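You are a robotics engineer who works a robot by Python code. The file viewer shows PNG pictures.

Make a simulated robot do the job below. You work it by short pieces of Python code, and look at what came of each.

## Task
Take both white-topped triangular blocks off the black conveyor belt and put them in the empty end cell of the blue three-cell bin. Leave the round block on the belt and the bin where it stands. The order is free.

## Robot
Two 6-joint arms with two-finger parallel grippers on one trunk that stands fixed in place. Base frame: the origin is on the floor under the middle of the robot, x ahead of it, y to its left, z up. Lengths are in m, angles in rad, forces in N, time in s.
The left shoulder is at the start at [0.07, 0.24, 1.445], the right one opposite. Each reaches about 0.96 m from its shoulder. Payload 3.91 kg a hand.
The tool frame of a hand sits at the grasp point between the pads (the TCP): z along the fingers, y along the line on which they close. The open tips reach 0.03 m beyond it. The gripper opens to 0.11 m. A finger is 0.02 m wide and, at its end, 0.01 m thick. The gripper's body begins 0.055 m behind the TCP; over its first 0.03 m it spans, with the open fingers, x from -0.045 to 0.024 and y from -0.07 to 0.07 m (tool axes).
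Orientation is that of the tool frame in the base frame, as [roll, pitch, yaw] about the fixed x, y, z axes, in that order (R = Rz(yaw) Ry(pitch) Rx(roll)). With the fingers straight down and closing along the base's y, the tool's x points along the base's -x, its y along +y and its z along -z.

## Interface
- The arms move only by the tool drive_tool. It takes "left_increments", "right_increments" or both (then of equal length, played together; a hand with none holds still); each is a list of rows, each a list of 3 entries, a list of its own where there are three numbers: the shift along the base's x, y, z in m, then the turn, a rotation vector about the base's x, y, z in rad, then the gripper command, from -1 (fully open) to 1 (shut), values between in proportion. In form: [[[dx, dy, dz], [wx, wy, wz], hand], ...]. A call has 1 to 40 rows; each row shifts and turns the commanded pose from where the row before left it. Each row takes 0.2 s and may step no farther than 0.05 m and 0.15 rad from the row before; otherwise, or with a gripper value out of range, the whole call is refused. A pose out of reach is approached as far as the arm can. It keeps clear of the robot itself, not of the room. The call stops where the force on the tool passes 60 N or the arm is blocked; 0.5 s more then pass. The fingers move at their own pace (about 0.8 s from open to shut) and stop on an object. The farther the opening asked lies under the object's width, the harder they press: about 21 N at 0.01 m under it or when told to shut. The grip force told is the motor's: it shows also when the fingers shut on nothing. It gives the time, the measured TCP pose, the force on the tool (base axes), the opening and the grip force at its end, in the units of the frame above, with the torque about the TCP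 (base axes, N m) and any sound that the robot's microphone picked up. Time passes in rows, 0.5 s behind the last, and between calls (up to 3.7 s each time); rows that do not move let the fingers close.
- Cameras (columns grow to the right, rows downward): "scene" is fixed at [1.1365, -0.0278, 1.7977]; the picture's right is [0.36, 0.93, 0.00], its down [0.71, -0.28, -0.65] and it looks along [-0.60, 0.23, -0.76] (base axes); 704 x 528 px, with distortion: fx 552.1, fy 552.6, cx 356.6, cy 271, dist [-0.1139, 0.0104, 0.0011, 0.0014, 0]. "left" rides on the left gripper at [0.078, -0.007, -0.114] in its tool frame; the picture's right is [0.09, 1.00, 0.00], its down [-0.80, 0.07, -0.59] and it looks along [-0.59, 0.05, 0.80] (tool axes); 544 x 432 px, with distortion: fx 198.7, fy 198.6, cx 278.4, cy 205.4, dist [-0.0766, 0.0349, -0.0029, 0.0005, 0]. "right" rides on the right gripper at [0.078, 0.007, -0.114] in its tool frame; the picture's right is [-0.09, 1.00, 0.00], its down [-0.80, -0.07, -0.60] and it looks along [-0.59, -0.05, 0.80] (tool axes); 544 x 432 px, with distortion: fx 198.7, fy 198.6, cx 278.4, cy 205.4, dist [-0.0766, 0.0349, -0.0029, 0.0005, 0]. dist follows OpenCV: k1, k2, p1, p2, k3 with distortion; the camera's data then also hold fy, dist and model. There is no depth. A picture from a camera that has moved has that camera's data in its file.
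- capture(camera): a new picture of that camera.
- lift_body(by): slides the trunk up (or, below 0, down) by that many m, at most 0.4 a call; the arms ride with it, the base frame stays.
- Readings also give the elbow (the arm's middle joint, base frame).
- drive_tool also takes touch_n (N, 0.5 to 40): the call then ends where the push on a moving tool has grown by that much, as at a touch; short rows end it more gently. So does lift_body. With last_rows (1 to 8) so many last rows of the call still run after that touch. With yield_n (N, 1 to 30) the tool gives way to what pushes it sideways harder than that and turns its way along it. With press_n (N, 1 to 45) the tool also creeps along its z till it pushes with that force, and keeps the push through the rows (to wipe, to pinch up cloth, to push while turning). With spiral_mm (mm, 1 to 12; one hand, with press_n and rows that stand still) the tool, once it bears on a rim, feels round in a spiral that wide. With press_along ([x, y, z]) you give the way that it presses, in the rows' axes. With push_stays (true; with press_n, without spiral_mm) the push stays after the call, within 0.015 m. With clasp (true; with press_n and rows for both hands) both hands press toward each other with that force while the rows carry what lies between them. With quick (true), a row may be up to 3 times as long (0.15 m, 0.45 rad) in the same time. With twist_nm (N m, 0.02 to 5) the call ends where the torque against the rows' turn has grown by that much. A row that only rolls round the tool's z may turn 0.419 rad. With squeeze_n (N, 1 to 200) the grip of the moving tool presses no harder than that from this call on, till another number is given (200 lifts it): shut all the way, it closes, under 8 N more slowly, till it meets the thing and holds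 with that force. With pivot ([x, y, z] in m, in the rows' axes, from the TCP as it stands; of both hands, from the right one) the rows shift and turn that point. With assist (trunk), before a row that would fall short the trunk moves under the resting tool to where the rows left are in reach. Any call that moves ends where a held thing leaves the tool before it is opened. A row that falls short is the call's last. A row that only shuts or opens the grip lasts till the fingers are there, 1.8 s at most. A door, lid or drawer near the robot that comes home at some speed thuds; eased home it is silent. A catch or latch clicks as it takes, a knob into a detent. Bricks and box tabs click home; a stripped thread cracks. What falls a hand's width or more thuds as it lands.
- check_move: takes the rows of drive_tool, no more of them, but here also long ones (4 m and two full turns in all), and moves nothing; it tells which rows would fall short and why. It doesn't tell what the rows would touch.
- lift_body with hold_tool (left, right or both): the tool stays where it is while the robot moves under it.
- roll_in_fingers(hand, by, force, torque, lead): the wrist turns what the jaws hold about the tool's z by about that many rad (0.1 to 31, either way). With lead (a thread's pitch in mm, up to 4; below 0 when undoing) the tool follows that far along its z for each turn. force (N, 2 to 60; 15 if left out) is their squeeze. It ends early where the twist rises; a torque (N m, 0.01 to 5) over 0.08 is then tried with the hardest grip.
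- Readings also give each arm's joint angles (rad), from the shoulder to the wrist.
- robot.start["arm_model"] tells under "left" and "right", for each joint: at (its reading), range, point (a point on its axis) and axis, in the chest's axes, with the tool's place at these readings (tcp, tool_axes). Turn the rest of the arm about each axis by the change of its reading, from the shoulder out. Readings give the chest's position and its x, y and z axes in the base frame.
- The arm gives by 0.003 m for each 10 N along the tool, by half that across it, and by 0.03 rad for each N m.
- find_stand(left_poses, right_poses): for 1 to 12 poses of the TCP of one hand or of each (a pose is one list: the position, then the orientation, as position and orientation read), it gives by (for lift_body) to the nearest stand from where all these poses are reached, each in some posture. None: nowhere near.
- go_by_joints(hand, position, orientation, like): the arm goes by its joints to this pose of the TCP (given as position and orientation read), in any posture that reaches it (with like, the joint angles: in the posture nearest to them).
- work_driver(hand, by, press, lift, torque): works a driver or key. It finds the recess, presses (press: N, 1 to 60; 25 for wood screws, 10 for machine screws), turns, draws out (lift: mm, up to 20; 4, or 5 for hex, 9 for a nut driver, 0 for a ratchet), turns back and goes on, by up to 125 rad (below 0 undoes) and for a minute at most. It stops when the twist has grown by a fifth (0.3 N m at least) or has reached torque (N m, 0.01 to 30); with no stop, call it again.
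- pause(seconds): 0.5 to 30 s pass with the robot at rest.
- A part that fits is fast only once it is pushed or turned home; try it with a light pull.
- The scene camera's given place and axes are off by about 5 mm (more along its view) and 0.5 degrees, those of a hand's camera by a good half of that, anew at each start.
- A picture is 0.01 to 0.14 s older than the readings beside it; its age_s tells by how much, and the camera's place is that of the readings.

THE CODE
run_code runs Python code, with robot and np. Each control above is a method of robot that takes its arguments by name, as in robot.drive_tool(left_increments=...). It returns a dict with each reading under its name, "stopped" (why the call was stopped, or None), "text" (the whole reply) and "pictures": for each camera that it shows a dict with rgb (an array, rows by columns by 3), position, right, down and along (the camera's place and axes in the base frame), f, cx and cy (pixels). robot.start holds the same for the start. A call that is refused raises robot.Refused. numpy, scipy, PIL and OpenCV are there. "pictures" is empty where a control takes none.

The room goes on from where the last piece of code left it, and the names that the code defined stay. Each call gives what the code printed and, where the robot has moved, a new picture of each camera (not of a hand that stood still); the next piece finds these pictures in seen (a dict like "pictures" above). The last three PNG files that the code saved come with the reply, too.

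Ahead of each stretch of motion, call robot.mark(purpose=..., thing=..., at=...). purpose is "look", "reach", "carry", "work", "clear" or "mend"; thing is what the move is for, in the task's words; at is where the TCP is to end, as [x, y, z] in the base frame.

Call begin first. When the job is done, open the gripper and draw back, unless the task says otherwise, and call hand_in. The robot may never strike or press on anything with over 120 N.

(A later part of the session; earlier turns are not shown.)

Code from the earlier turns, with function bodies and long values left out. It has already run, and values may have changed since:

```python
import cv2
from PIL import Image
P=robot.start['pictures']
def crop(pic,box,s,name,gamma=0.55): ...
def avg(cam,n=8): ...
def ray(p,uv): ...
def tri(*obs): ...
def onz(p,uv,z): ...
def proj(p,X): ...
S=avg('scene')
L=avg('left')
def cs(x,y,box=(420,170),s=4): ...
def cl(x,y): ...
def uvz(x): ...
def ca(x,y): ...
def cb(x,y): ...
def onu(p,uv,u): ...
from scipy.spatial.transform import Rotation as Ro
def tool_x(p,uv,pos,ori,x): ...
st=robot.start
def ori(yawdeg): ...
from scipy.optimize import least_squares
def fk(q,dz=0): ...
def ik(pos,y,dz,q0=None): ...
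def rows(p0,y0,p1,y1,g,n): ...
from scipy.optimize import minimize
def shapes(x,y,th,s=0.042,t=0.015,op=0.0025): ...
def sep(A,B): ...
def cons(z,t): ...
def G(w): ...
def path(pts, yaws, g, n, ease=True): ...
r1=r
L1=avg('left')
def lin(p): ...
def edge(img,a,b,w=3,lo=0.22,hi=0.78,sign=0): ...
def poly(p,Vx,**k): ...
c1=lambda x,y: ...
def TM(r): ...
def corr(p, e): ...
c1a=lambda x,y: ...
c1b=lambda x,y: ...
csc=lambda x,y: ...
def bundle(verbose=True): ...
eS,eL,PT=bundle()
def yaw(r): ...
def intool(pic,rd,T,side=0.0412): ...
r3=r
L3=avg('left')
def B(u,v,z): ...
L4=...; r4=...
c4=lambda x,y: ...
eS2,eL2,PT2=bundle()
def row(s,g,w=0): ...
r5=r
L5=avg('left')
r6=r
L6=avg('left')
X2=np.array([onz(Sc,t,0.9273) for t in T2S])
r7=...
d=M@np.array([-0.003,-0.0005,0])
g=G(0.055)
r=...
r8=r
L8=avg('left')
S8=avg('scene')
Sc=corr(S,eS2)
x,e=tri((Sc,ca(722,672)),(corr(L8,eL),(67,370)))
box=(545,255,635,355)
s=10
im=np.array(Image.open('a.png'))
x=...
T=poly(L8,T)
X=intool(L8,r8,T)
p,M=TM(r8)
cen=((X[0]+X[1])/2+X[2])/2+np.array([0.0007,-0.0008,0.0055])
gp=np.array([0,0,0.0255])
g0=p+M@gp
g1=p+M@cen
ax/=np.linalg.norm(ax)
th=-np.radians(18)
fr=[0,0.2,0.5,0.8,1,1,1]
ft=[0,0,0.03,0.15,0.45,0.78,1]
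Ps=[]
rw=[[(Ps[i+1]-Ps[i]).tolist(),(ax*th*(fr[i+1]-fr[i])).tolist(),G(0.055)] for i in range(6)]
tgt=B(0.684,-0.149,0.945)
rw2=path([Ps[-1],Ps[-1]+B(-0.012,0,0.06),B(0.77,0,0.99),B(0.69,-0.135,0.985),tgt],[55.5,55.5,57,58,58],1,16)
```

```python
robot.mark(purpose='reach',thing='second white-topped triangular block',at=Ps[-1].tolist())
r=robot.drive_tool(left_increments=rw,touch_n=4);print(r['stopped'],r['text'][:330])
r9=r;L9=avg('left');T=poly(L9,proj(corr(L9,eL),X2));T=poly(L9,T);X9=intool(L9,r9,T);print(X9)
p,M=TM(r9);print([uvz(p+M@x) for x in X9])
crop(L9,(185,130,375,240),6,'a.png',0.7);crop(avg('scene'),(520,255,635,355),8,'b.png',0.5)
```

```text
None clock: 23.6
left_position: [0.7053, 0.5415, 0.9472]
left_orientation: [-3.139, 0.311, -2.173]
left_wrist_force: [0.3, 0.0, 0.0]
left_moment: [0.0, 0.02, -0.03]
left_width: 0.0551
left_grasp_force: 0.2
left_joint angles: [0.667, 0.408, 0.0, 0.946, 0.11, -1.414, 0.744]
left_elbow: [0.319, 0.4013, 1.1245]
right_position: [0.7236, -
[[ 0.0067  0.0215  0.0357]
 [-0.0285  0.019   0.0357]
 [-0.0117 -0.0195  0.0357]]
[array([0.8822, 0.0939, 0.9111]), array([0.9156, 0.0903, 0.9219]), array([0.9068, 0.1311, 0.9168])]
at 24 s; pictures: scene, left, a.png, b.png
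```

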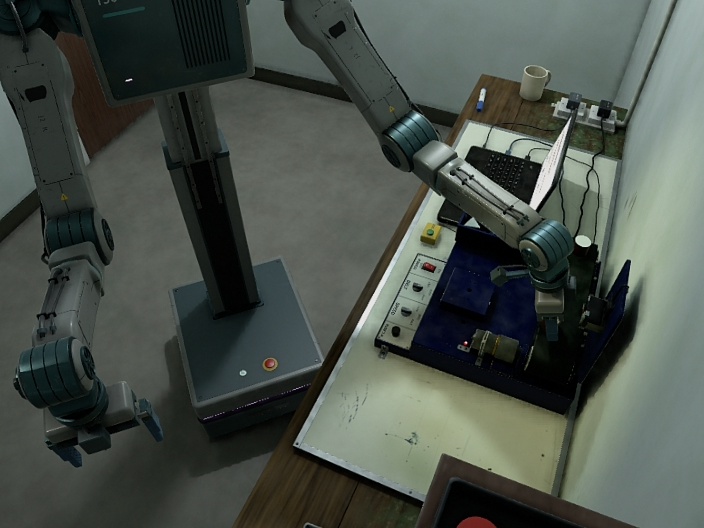

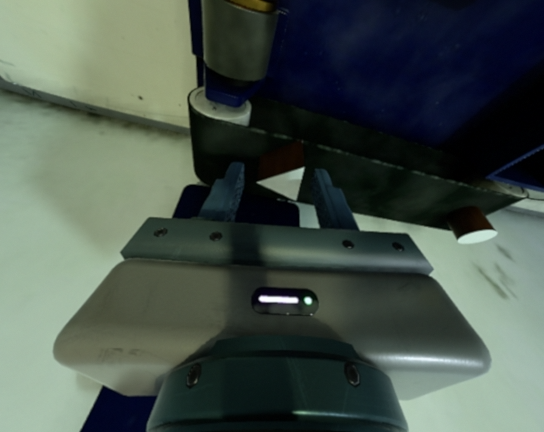

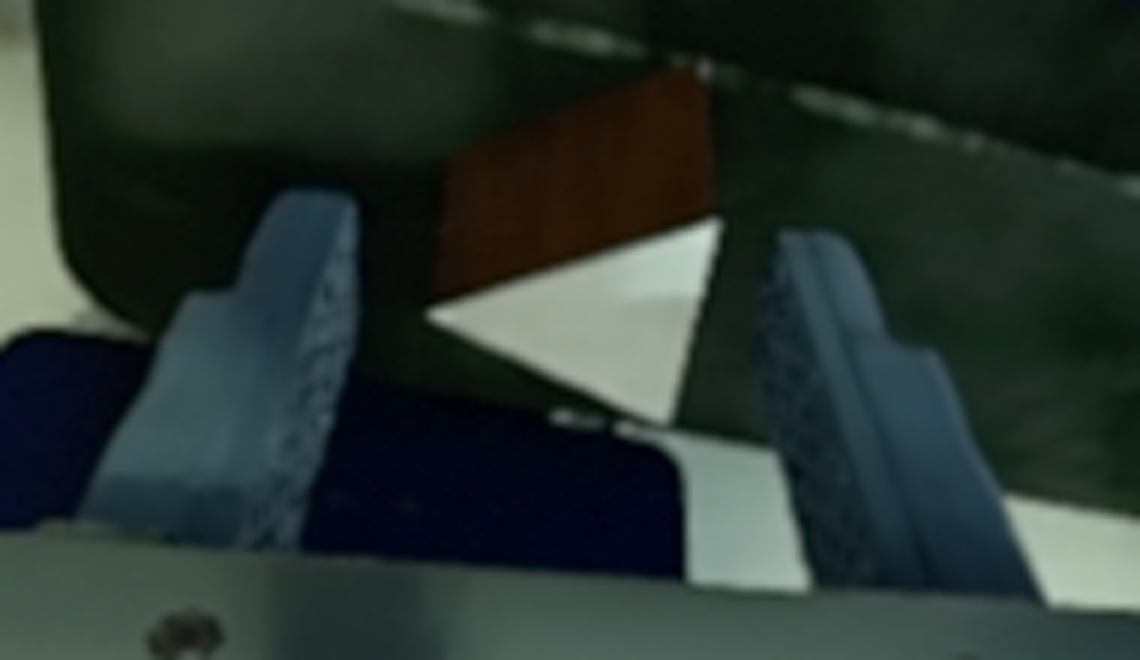

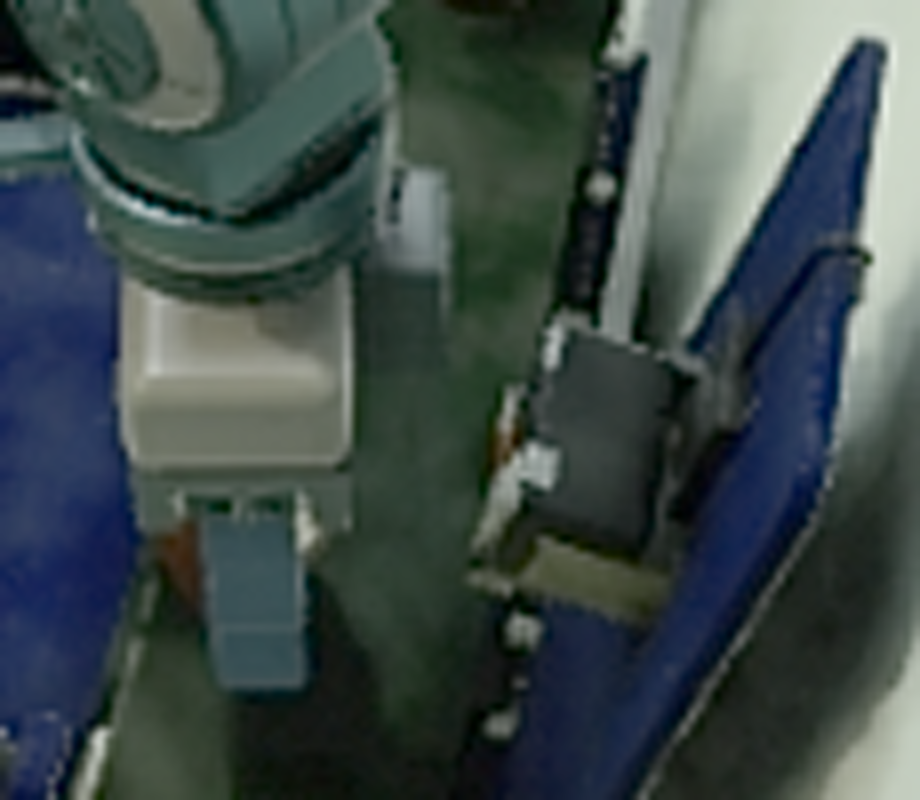

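```python
def level(pic,T,side=0.0412):
    pc=corr(pic,eL);at=lambda z:np.array([onz(pc,t,z) for t in T])
    s=least_squares(lambda z:np.linalg.norm(at(z[0])-np.roll(at(z[0]),1,0),axis=1)-side,[pc['position'][2]-0.12]);return at(s.x[0])
W=level(L9,T);p,M=TM(r9);X=(W-p)@M;print(W,X,np.linalg.norm(W-np.roll(W,1,0),axis=1))
if abs(X[2,0])<0.0045 and abs(X[2,2]-0.02)<0.003:
    r=robot.drive_tool(left_increments=[row([0,0,0],1)]*3,squeeze_n=12);print(r['text'][:330])
    r10=r;L10=avg('left');T=poly(L10,T);W=level(L10,T);p,M=TM(r10);XH=(W-p)@M;print(XH)
    crop(L10,(185,130,375,240),6,'a.png',0.7)
```

```text
[[0.6846 0.5424 0.9282]
 [0.7078 0.5761 0.9282]
 [0.7258 0.539  0.9282]] [[ 0.0163  0.0176  0.0147]
 [-0.0227  0.0176  0.0273]
 [-0.0032 -0.0183  0.0211]] [0.0414 0.0409 0.0413]
clock: 25.4
left_position: [0.7046, 0.5409, 0.9475]
left_orientation: [-3.139, 0.31, -2.173]
left_wrist_force: [0.2, 0.6, 0.1]
left_mean force: [0.1, 0.17, -0.02]
left_moment: [-0.01, -0.03, -0.04]
left_width: 0.0335
left_grasp_force: 13.0
left_joint angles: [0.67, 0.407, 0.0, 0.942, 0.106, -1.415, 0.744]
left_elbow: [0.3193, 0.
[[ 0.0135  0.0165  0.0148]
 [-0.0255  0.0161  0.0273]
 [-0.0059 -0.0196  0.0211]]
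at 25 s; pictures: scene, left, a.png
```

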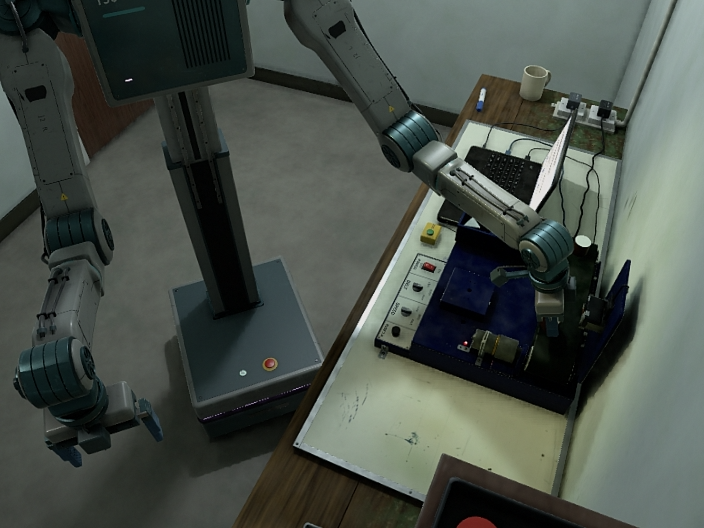

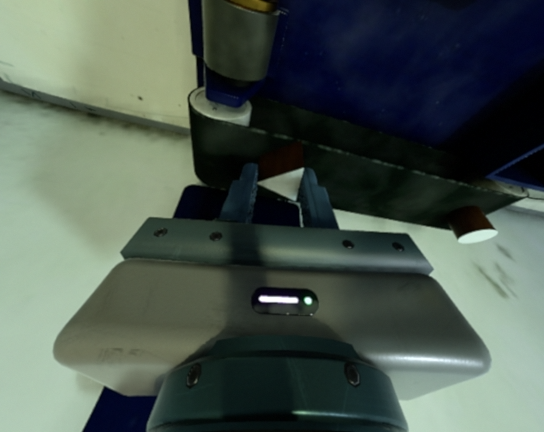

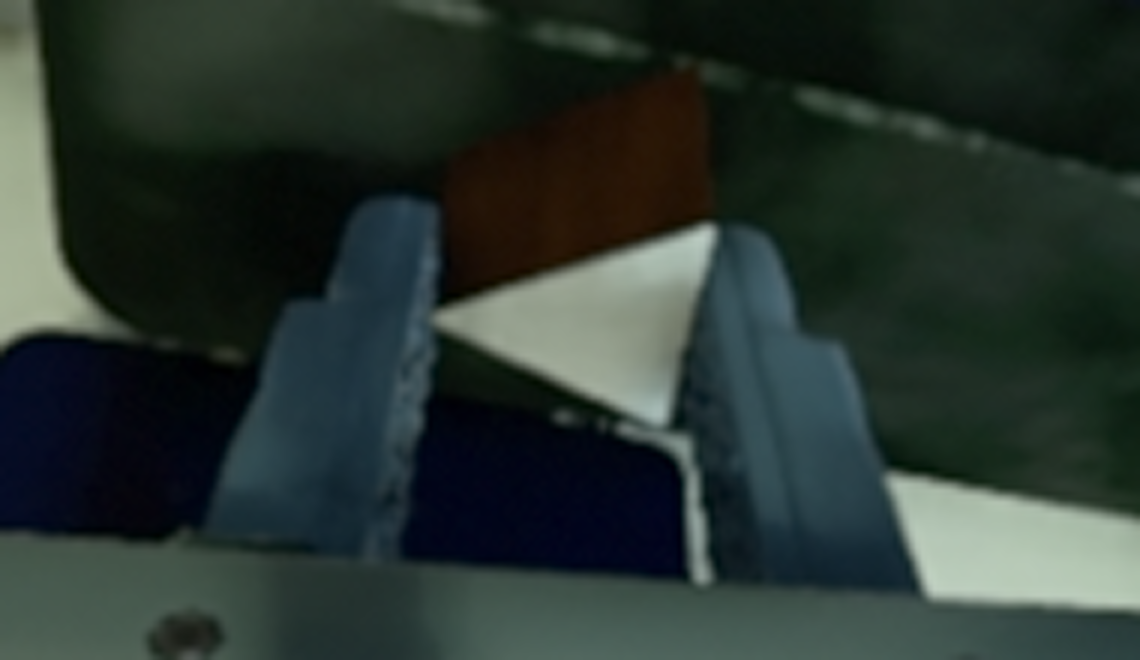

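```python
XH=X.copy()
Lc=corr(L6,eL);print([uvz(onz(Lc,c4(*q),0.8855))[:2] for q in [(384,337),(795,474),(410,703),(647,760),(359,296),(832,452)]])
tgt=B(0.682,-0.1485,0.947)
robot.mark(purpose='carry',thing='second white-topped triangular block',at=B(0.682,-0.1485,0.886).tolist())
p0=np.array([0.705,0.5412,0.9473])
rw=path([p0,p0+B(-0.012,0,0.06),B(0.77,0.02,0.985),B(0.69,-0.135,0.985),tgt],[55.5,55.5,56,57,57],1,18)
c=robot.check_move(left_increments=rw+[row([0,0,-0.06],1)])['text'];print(c)
if 'every row' in c:
    r=robot.drive_tool(left_increments=rw);print(r['stopped'],r['text'][:330])
    r11=r;L11=avg('left');crop(L11,(190,110,370,240),6,'a.png',0.5);crop(avg('scene'),(445,170,555,260),9,'b.png',0.5)
```

```text
[array([ 0.6385, -0.1156]), array([ 0.6394, -0.1908]), array([ 0.7091, -0.1367]), array([ 0.7081, -0.189 ]), array([ 0.6334, -0.1103]), array([ 0.6336, -0.1952])]
every row is in reach
None clock: 29.3
left_position: [0.3796, 0.5871, 0.9462]
left_orientation: [-3.137, 0.309, -2.155]
left_wrist_force: [0.6, 0.4, -0.9]
left_moment: [-0.02, 0.03, 0.01]
left_width: 0.0335
left_grasp_force: 12.3
left_joint angles: [-0.482, 1.196, 0.0, 1.88, 0.744, -1.15, 1.417]
left_elbow: [0.0173, 0.6198, 1.2631]
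right_position: [0.723
at 29 s; pictures: scene, left, a.png, b.png
```

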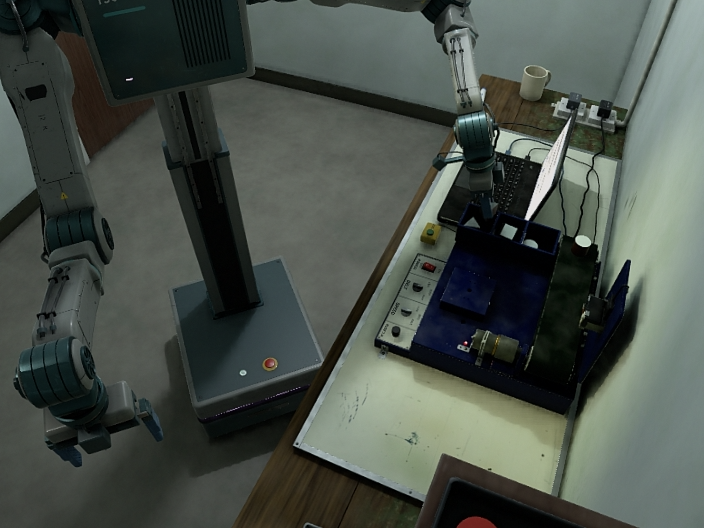

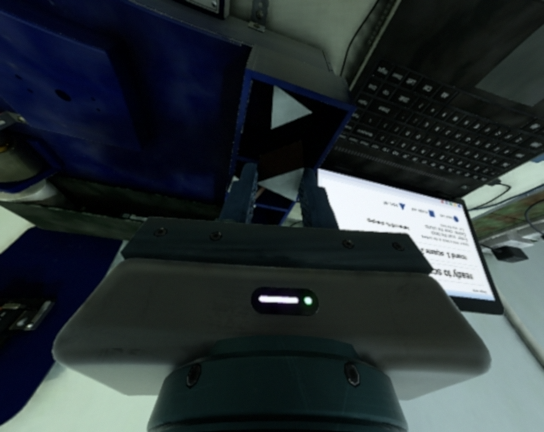

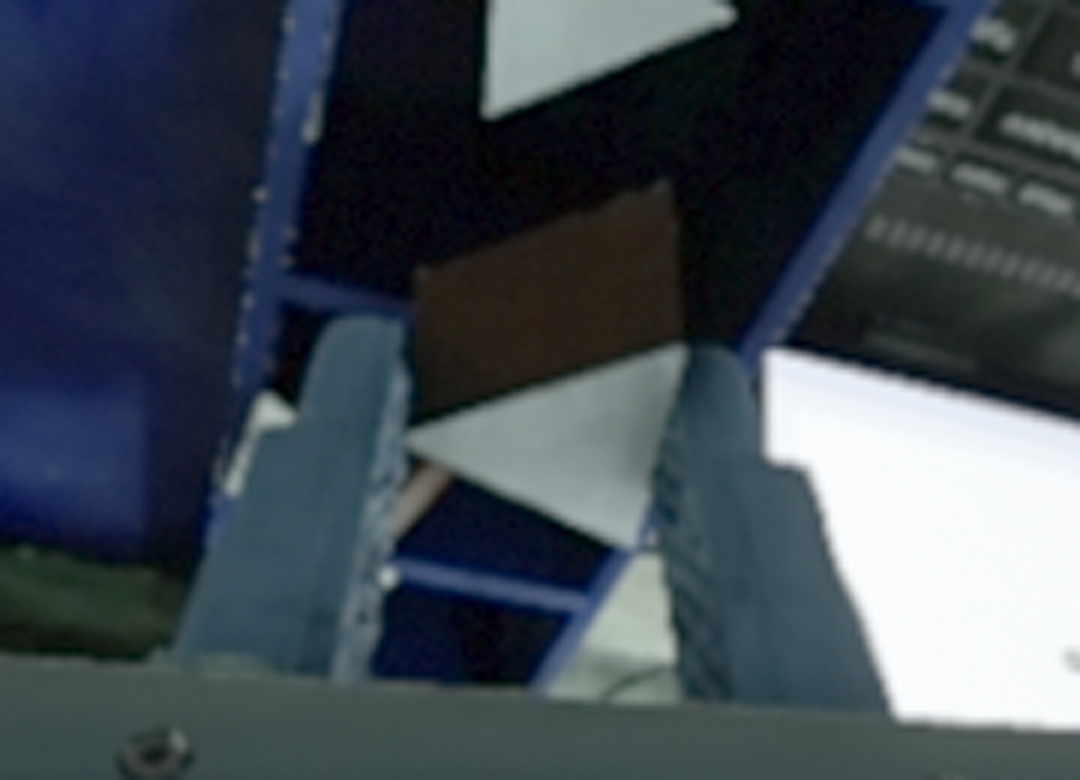

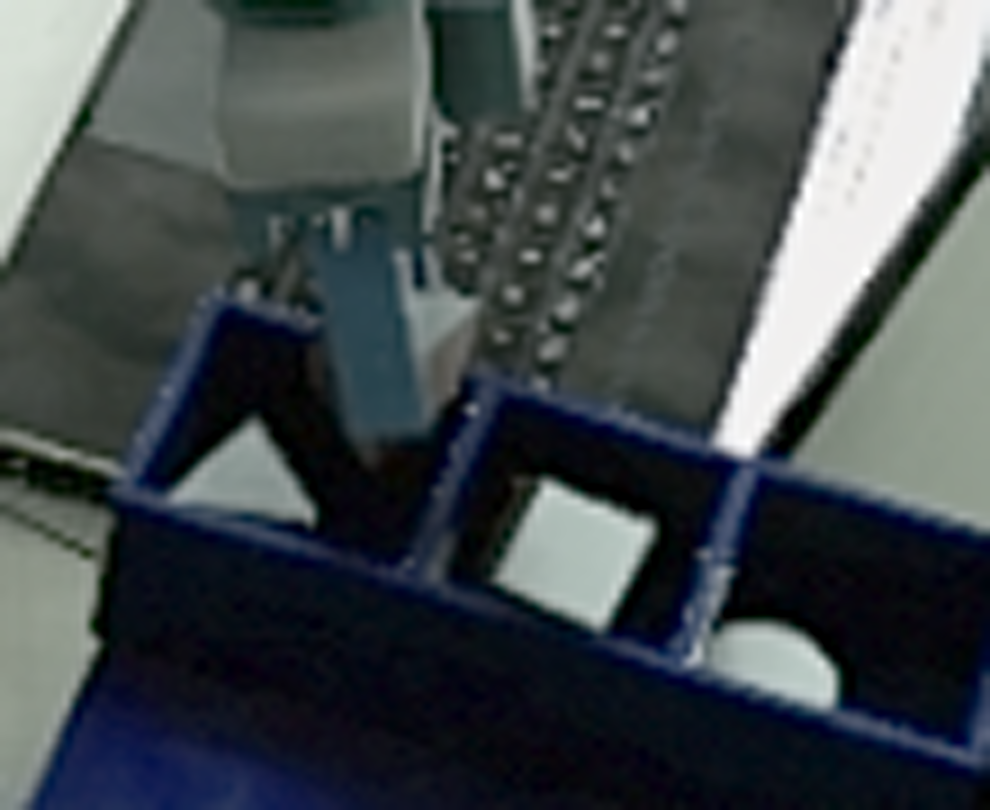

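```python
S11=avg('scene')
print('L5',[uvz(onz(corr(L5,eL),c4(*q),0.8855))[:2] for q in [(292,452),(848,618),(257,403),(897,592),(238,780),(805,700)]],uvz(TM(r5)[0]))
print('L6 tcp',uvz(TM(r6)[0]))
for n,pic,q in [('L4',L4,(274,113)),('L5',L5,(180,147)),('L6',L6,(251,117))]: print(n,'panel screw',uvz(onz(corr(pic,eL),c4(*q),0.785)))
def cr(pic,box,s,gamma=0.45):
    im=np.array(pic['rgb'],np.float32)[box[1]:box[3],box[0]:box[2]]/255
    return cv2.resize((im**gamma*255).astype(np.uint8),None,fx=s,fy=s,interpolation=cv2.INTER_CUBIC)
Image.fromarray(np.vstack([cr(S,(445,195,575,265),8),cr(S8,(445,195,575,265),8)])).save('a.png')
crop(L11,(200,30,380,200),6,'b.png',0.45)
a=cr(S,(445,195,575,275),8);b=cr(S11,(445,195,575,275),8)
Image.fromarray(np.stack([a[...,2],b[...,2],b[...,2]],2)).save('c.png')
```

```text
L5 [array([ 0.6387, -0.111 ]), array([ 0.6392, -0.1857]), array([ 0.634, -0.106]), array([ 0.6336, -0.1901]), array([ 0.6919, -0.1114]), array([ 0.653 , -0.1862])] [ 0.6625 -0.149   0.8861]
L6 tcp [ 0.6622 -0.148   0.9391]
L4 panel screw [ 0.6292 -0.0661  0.785 ]
L5 panel screw [ 0.6286 -0.0669  0.785 ]
L6 panel screw [ 0.628  -0.0671  0.785 ]
at 29 s; pictures: a.png, b.png, c.png
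```

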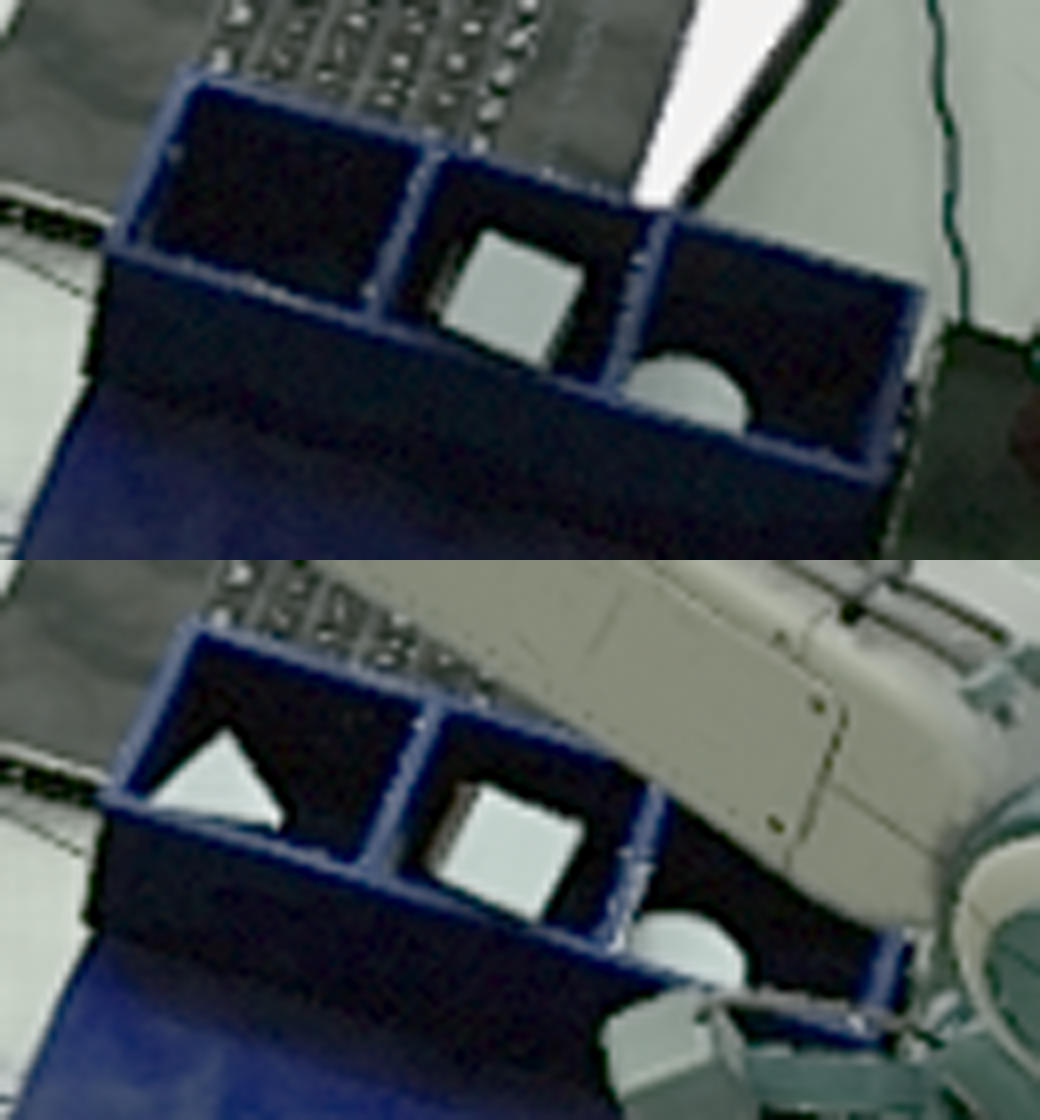

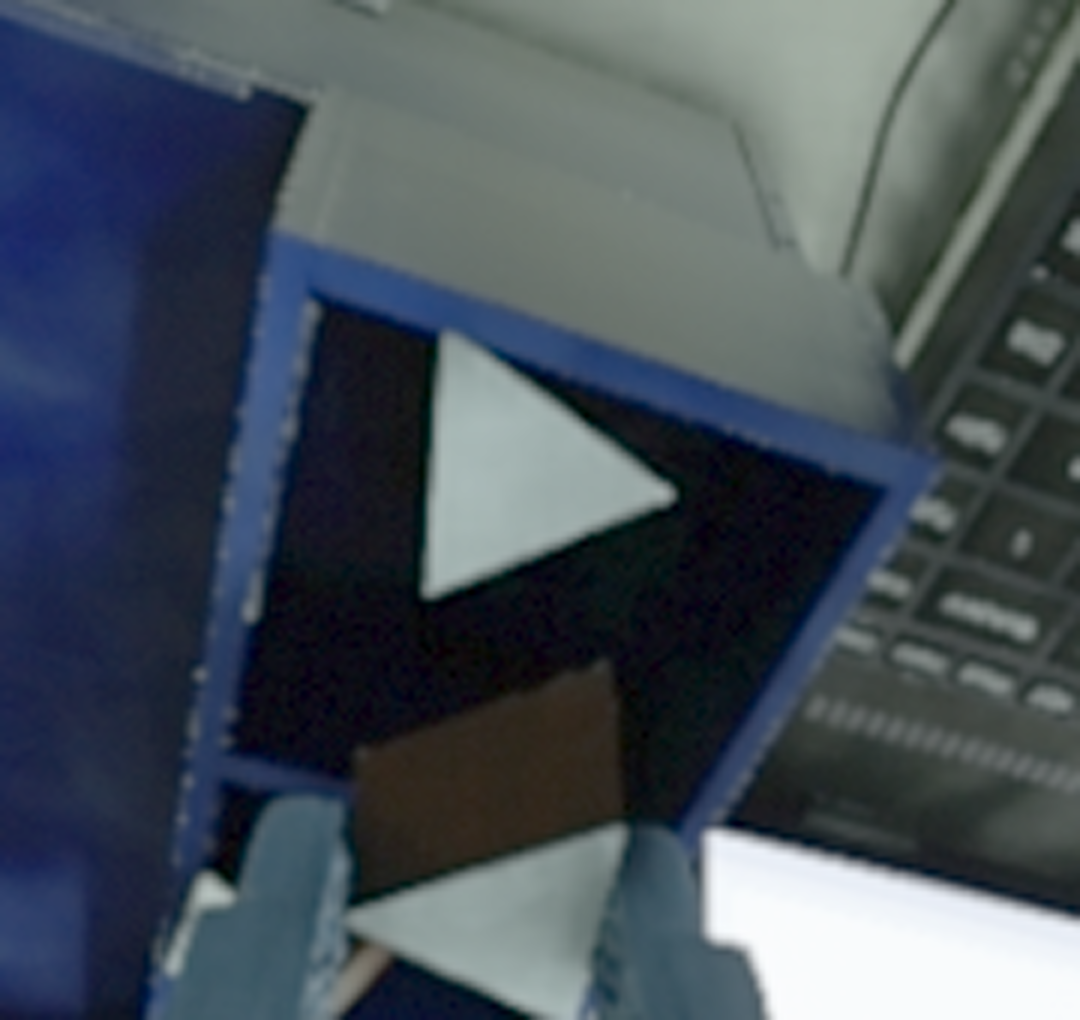

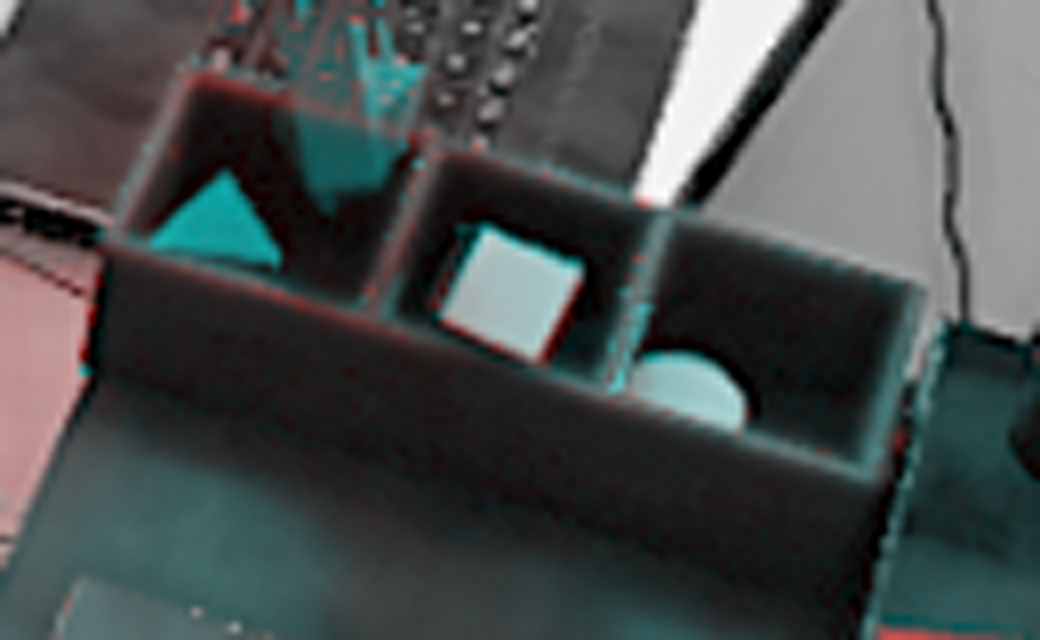

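```python
c11=lambda x,y:cs(x,y,(200,30),6)
p,M=TM(r11);print(uvz(p),yaw(r11))
for e in (eL,eL2):
    Lc=corr(L11,e)
    print([uvz(onz(Lc,c11(*q),0.8855))[:2] for q in [(309,289),(886,488),(222,754),(350,777),(682,820),(272,229),(943,461)]],'deck end',uvz(onz(Lc,c11(790,243),0.832)))
Lc=corr(L11,eL)
Tp=poly(L11,[c11(441,325),c11(686,497),c11(421,605)]);W1=level(L11,Tp);print([uvz(x) for x in W1],np.linalg.norm(W1-np.roll(W1,1,0),axis=1))
W1=np.array([onz(Lc,t,0.8672) for t in Tp]);B1=np.array([uvz(x)[:2] for x in W1]);print(B1)
print('held px',proj(Lc,p+XH@M.T),[c11(628,822),c11(345,916)])
print('held',[uvz(p+M@x) for x in XH])
print('held bottom px',proj(Lc,p+XH@M.T-[0,0,0.03]),[c11(610,657),c11(357,752)])
C=np.array([uvz(onz(Lc,c11(*q),0.8855))[:2] for q in [(309,289),(886,488),(222,754)]])
a=np.radians(1.1);eu=np.array([np.cos(a),np.sin(a)]);ev=np.array([-np.sin(a),np.cos(a)])
umin=(C[0]@eu+C[1]@eu)/2;umax=C[2]@eu;vmax=(C[0]@ev+C[2]@ev)/2;vmin=C[1]@ev;print(umin,umax,vmin,vmax)
def clear(z,w=0.039):
    Mi=Ro.from_rotvec([0,0,z[2]]).as_matrix()@M;pi=p+B(z[0]/100,z[1]/100,0)
    f=lambda X:np.array([uvz(pi+Mi@np.array(x))[:2] for x in X])
    Tb=f(XH)
    thick=f([[x,s*(w/2+0.015),zz] for x in(-.01,.01) for s in(-1,1) for zz in (0.002,-0.002)])
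    thin=[f([[.01,s*w/2,0.017],[.01,s*(w/2+.011),0.017],[-.01,s*(w/2+.011),0.032],[-.01,s*w/2,0.032]]) for s in(-1,1)]
    return np.array([umax-(Tb@eu).max(),sep(B1,Tb),sep(B1,thin[0]),sep(B1,thin[1]),umax-(np.vstack(thin)@eu).max(),vmax-(thick@ev).max(),(thick@ev).min()-vmin])*1000
print(clear([0,0,0]))
for dyaw in (0,-3,-6,-9):
    s=minimize(lambda z:-z[2]-z[3],[0,0,0,0],constraints={'type':'ineq','fun':lambda z:clear([z[0],z[1],np.radians(dyaw)])-np.r_[[z[2]]*5,[z[3]]*2]},method='SLSQP')
    print(dyaw,s.x[:2]*10,clear([*s.x[:2],np.radians(dyaw)]))
```

```text
[ 0.6836 -0.1467  0.9462] 56.527595149307615
[array([ 0.639 , -0.1152]), array([ 0.6403, -0.1909]), array([ 0.7108, -0.114 ]), array([ 0.7093, -0.1347]), array([ 0.7014, -0.1896]), array([ 0.6341, -0.1101]), array([ 0.6349, -0.1958])] deck end [ 0.6331 -0.1813  0.832 ]
[array([ 0.6377, -0.1146]), array([ 0.6391, -0.1904]), array([ 0.7093, -0.1133]), array([ 0.7079, -0.1339]), array([ 0.7001, -0.1888]), array([ 0.6327, -0.1095]), array([ 0.6337, -0.1953])] deck end [ 0.6316 -0.1808  0.832 ]
[array([ 0.6455, -0.132 ,  0.8669]), array([ 0.6583, -0.171 ,  0.8669]), array([ 0.6858, -0.1401,  0.8669])] [0.0411 0.0411 0.0414]
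[[ 0.6453 -0.132 ]
 [ 0.6582 -0.1709]
 [ 0.6856 -0.14  ]]
held px [[300.5895 165.5746]
 [292.4991 199.899 ]
 [251.3418 181.0268]] [(304.25, 166.58333333333334), (257.0833333333333, 182.25)]
held [array([ 0.6693, -0.1617,  0.9271]), array([ 0.7094, -0.1698,  0.9271]), array([ 0.6965, -0.1306,  0.9272])]
held bottom px [[299.1631 140.2532]
 [292.1082 175.5516]
 [255.1201 156.1398]] [(301.25, 139.08333333333331), (259.0833333333333, 154.91666666666669)]
0.6365796118012876 0.7084949345490661 -0.20312803249259845 -0.12755934476714886
[ 2.464   2.0006 12.6352  8.9188  2.4275 -3.6214  7.4255]
0 [-1.7837 -5.5587] [ 4.3542  4.3176  6.834  11.2808  4.3176  1.9021  1.9021]
-3 [-2.0897 -5.5646] [ 3.4594  3.4594  6.5162 12.0408  6.0038  2.0767  2.0767]
-6 [-2.3578 -5.5698] [ 2.5996  2.5996  6.1523 12.8094  7.718   2.3491  2.3491]
-9 [-2.5703 -5.5738] [ 1.7603  1.7603  5.7483 13.597   9.4387  2.7187  2.7187]
at 29 s; pictures: none, as the robot has not moved
```

```python
rc=robot.capture(camera='left');print(rc['text'][:330]);pc=rc['pictures']['left']
print(pc['position'],L11['position'],r11['pictures'].get('left',{}).get('position'))
for n,rd,pic in [('rc',rc,pc),('11',r11,L11),('10',r10,L10),('9',r9,L9),('8',r8,L8),('6',r6,L6),('5',r5,L5),('4',r4,L4),('3',r3,L3),('1',r1,L1),('0',st,L)]:
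    p_,M_=TM(rd);print(n,M_.T@(pic['position']-p_),M_.T@pic['along'],M_.T@pic['right'])
```

```text
taken
[0.3225 0.4922 1.0324] [0.3225 0.4922 1.0324] None
Traceback (most recent call last):
  File "code28", line 4, in <module>
    p_,M_=TM(rd);print(n,M_.T@(pic['position']-p_),M_.T@pic['along'],M_.T@pic['right'])
          ~~^^^^
  File "code11", line 1, in TM
    def TM(r): return np.array(r['left_position']),Ro.from_euler('xyz',r['left_orientation']).as_matrix()
                               ~^^^^^^^^^^^^^^^^^
KeyError: 'left_position'
at 29 s; pictures: none, as the robot has not moved
```

```python
for n,rd,pic in [('11',r11,L11),('10',r10,L10),('9',r9,L9),('8',r8,L8),('6',r6,L6),('5',r5,L5),('4',r4,L4),('3',r3,L3),('1',r1,L1),('0',st,L),('00',st,P['left'])]:
    p_,M_=TM(rd);print(n,M_.T@(pic['position']-p_),M_.T@pic['along'],M_.T@pic['right'])
```

```text
11 [ 0.0792 -0.0052 -0.1157] [-0.5912  0.0541  0.8047] [ 0.0893  0.996  -0.0014]
10 [ 0.0771 -0.0088 -0.1146] [-0.593   0.0536  0.8035] [ 0.0871  0.9962 -0.0022]
9 [ 0.0786 -0.0077 -0.1138] [-0.5915  0.0533  0.8045] [ 0.0895  0.996  -0.0001]
8 [ 0.0798 -0.0074 -0.1148] [-0.5925  0.0529  0.8038] [0.0901 0.996  0.001 ]
6 [ 0.0796 -0.0049 -0.1138] [-0.5921  0.0514  0.8043] [0.0873 0.9963 0.0006]
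5 [ 0.0803 -0.0071 -0.113 ] [-0.5907  0.0545  0.8051] [ 0.0891  0.9961 -0.002 ]
4 [ 0.078  -0.0075 -0.1142] [-0.5907  0.0539  0.8051] [ 0.0877  0.9962 -0.0024]
3 [ 0.0784 -0.0069 -0.1153] [-0.591   0.0504  0.8051] [0.0873 0.9962 0.0017]
1 [ 0.0794 -0.0084 -0.1137] [-0.5926  0.0543  0.8037] [ 0.0892  0.996  -0.0016]
0 [ 0.0794 -0.0079 -0.1132] [-0.5934  0.0531  0.8032] [ 0.0886  0.996  -0.0005]
00 [ 0.0794 -0.0079 -0.1132] [-0.5934  0.0531  0.8032] [ 0.0886  0.996  -0.0005]
at 29 s; pictures: none, as the robot has not moved
```

```python
def cam(pic): return np.stack([pic['right'],pic['down'],pic['along']],1)
Rc=Ro.from_matrix([TM(st)[1].T@cam(L),TM(r1)[1].T@cam(L1)]).mean().as_matrix();tc=np.array([0.0794,-0.00815,-0.11345])
def TMc(pic):
    M=cam(pic)@Rc.T;return pic['position']-M@tc,M
p9,M9=TMc(L9);T9=poly(L9,poly(L9,proj(corr(L9,eL),X2)));XH=(level(L9,T9)-p9)@M9;print(XH)
XH[:,1]-=((XH[0,1]+XH[1,1])/2+XH[2,1])/2
p,M=TMc(L11);print(uvz(p))
print('held px',proj(Lc,p+XH@M.T),[c11(628,822),c11(345,916)])
print('held bottom px',proj(Lc,p+XH@M.T-[0,0,0.03]),[c11(610,657),c11(357,752)])
print('held',[uvz(p+M@x) for x in XH])
# finger step corners
for q in [(253,433),(806,468),(176,650),(895,718)]:
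    o,d=ray(Lc,cs(*q,(190,110),6));o=M.T@(o-p);d=M.T@d;print(o+d*(0.009-o[0])/d[0])
print(clear([0,0,0]))
for dyaw in (0,-3,-6,-9):
    s=minimize(lambda z:-z[2]-z[3],[0,0,0,0],constraints={'type':'ineq','fun':lambda z:clear([z[0],z[1],np.radians(dyaw)])-np.r_[[z[2]]*5,[z[3]]*2]},method='SLSQP')
    print(dyaw,s.x[:2]*10,clear([*s.x[:2],np.radians(dyaw)]))
```

```text
[[ 0.0168  0.0173  0.0149]
 [-0.0222  0.0173  0.0274]
 [-0.0027 -0.0186  0.0213]]
[ 0.6823 -0.1495  0.9482]
held px [[305.531  166.3345]
 [296.4395 200.8343]
 [255.2726 181.8259]] [(304.25, 166.58333333333334), (257.0833333333333, 182.25)]
held bottom px [[303.5251 140.6494]
 [295.681  176.1818]
 [258.682  156.5996]] [(301.25, 139.08333333333331), (259.0833333333333, 154.91666666666669)]
held [array([ 0.6675, -0.1647,  0.9288]), array([ 0.7076, -0.1728,  0.9287]), array([ 0.6947, -0.1336,  0.9288])]
[ 0.009  -0.0316 -0.001 ]
[0.009  0.0303 0.0005]
[ 0.009  -0.0313 -0.0379]
[ 0.009   0.0304 -0.0407]
[ 4.3399  2.6074  9.6697  9.7687  3.7954 -0.8792  4.6813]
0 [-0.3388 -2.7873] [ 4.7321  4.1876  6.8704 11.3682  4.1876  1.9011  1.9011]
-3 [-0.3687 -2.7879] [ 3.5492  3.5492  6.6126 12.3322  5.5977  2.0749  2.0749]
-6 [-0.6524 -2.7933] [ 2.6914  2.6914  6.2437 13.0908  7.3274  2.3467  2.3467]
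-9 [-0.8802 -2.7977] [ 1.8524  1.8524  5.8347 13.8688  9.0631  2.7156  2.7156]
at 29 s; pictures: none, as the robot has not moved
```

```python
d=B(-0.0003,-0.0028,0)
rw=[row(d*0.6+[0,0,-0.004],1,np.radians(-1.2)),row(d*0.4+[0,0,-0.006],1,np.radians(-0.8))]+[row([0,0,-0.015],1)]*3+[row([0,0,-0.0015],1)]*6
r=robot.drive_tool(left_increments=rw,touch_n=2);print(r['stopped'],r['text'][:430])
r12=r;L12=avg('left');crop(L12,(190,60,390,240),5,'a.png',0.45);print(uvz(TMc(L12)[0]))
S12=avg('scene');crop(S12,(445,170,575,275),8,'b.png',0.45)
```

```text
stopped in row 11 (left hand): the force on the tool changed by as much as was asked; the commanded pose now lies on the row's line, as far along as the tool got clock: 33.2
left_position: [0.375, 0.5891, 0.8865]
left_orientation: [-3.141, 0.312, -2.182]
left_wrist_force: [0.0, 0.1, -0.2]
left_moment: [0.0, 0.02, -0.01]
left_width: 0.0335
left_grasp_force: 11.7
left_joint angles: [-0.398, 0.97, 0.0, 1.758, 0.607, -1.159, 1.227]
left_elbow: [-0.0026, 0.5786, 1.1863]
right_position: [0.7238, -0.2399, 1.0616]
right_orientation: [-3.139, -0.002, -3.141]
right_wrist_force: [0.1, -0.7, 0.1]

[ 0.6815 -0.153   0.8884]
at 33 s; pictures: scene, left, a.png, b.png
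```

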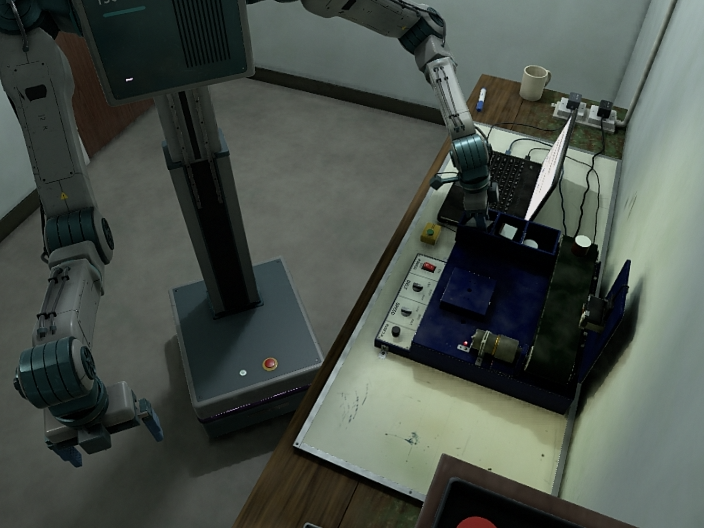

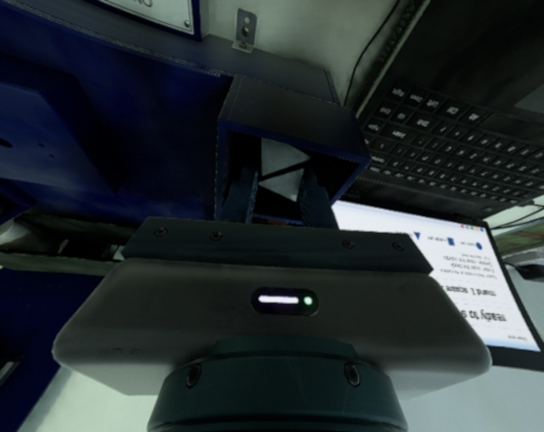

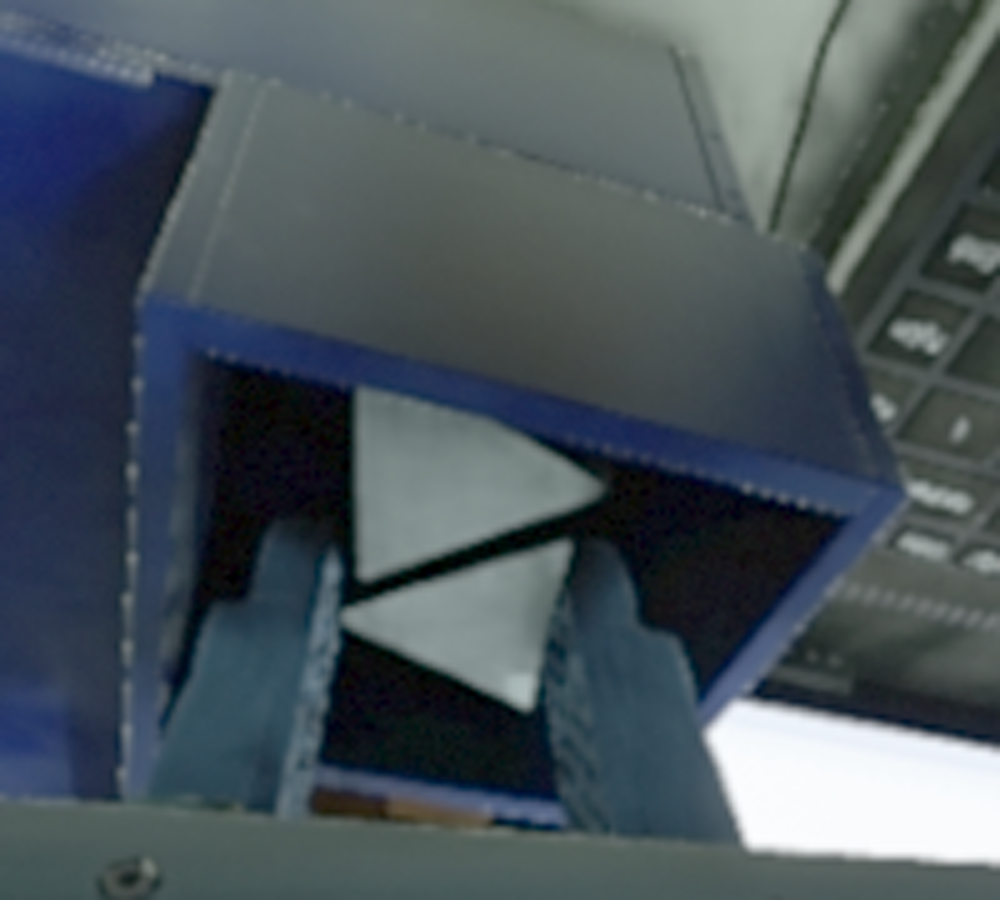

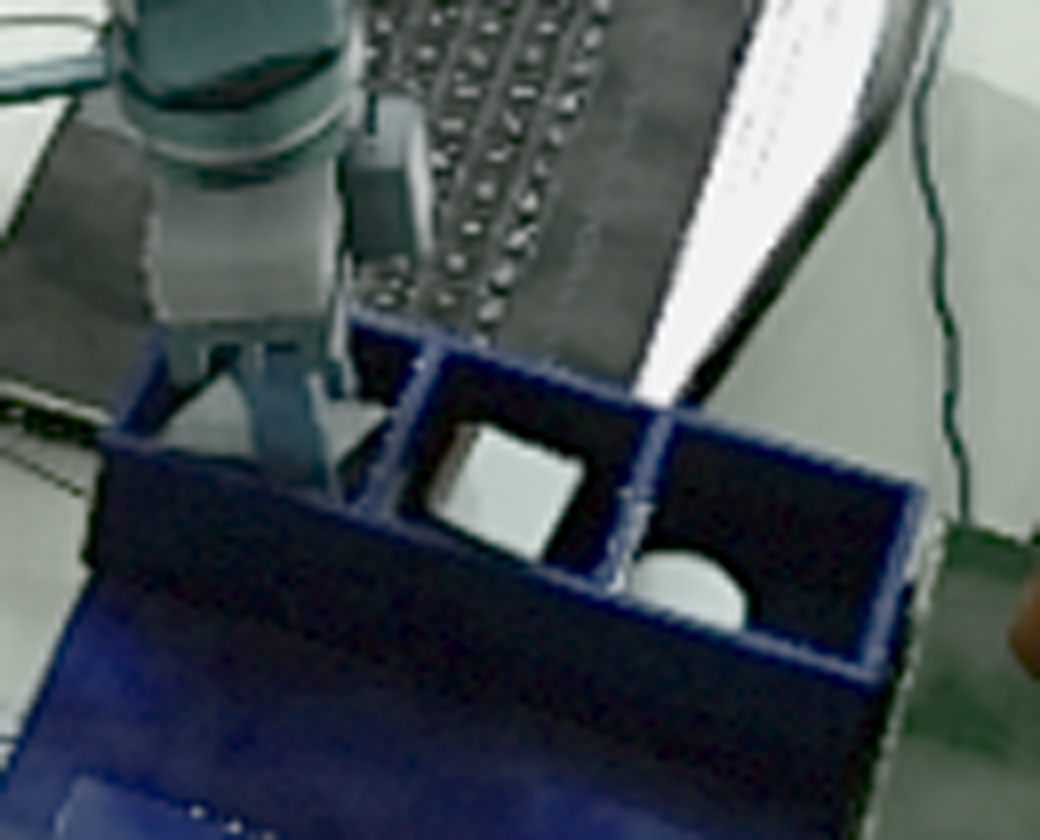

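```python
robot.mark(purpose='clear',thing='second white-topped triangular block',at=[0.41,0.55,1.03])
g=G(0.0385)
r=robot.drive_tool(left_increments=[row([0,0,0],g)]);print(r['text'][:260])
L13=avg('left',3);crop(L13,(190,60,390,240),5,'a.png',0.45)
if r['left_grasp_force']<1 and r['left_width']>0.037:
    r=robot.drive_tool(left_increments=[row([0,0,z],g) for z in (0.002,0.003,0.004,0.005,0.005,0.006,0.007,0.008,0.008)]);print(r['stopped'],r['text'][:260])
    L14=avg('left');crop(L14,(190,40,390,220),5,'b.png',0.45)
```

```text
clock: 34.0
left_position: [0.3755, 0.5888, 0.8869]
left_orientation: [-3.141, 0.312, -2.182]
left_wrist_force: [0.3, 0.1, 0.4]
left_mean force: [0.08, 0.15, 0.11]
left_moment: [0.03, 0.04, 0.03]
left_width: 0.0383
left_grasp_force: 0.0
left_joint angles: [-0.
None clock: 36.3
left_position: [0.3756, 0.5889, 0.9362]
left_orientation: [-3.141, 0.312, -2.182]
left_wrist_force: [-0.3, 0.0, 0.5]
left_moment: [-0.01, 0.01, -0.01]
left_width: 0.0383
left_grasp_force: 0.1
left_joint angles: [-0.478, 1.157, 0.0, 1.859, 0.717, -1
at 36 s; pictures: scene, left, a.png, b.png
```

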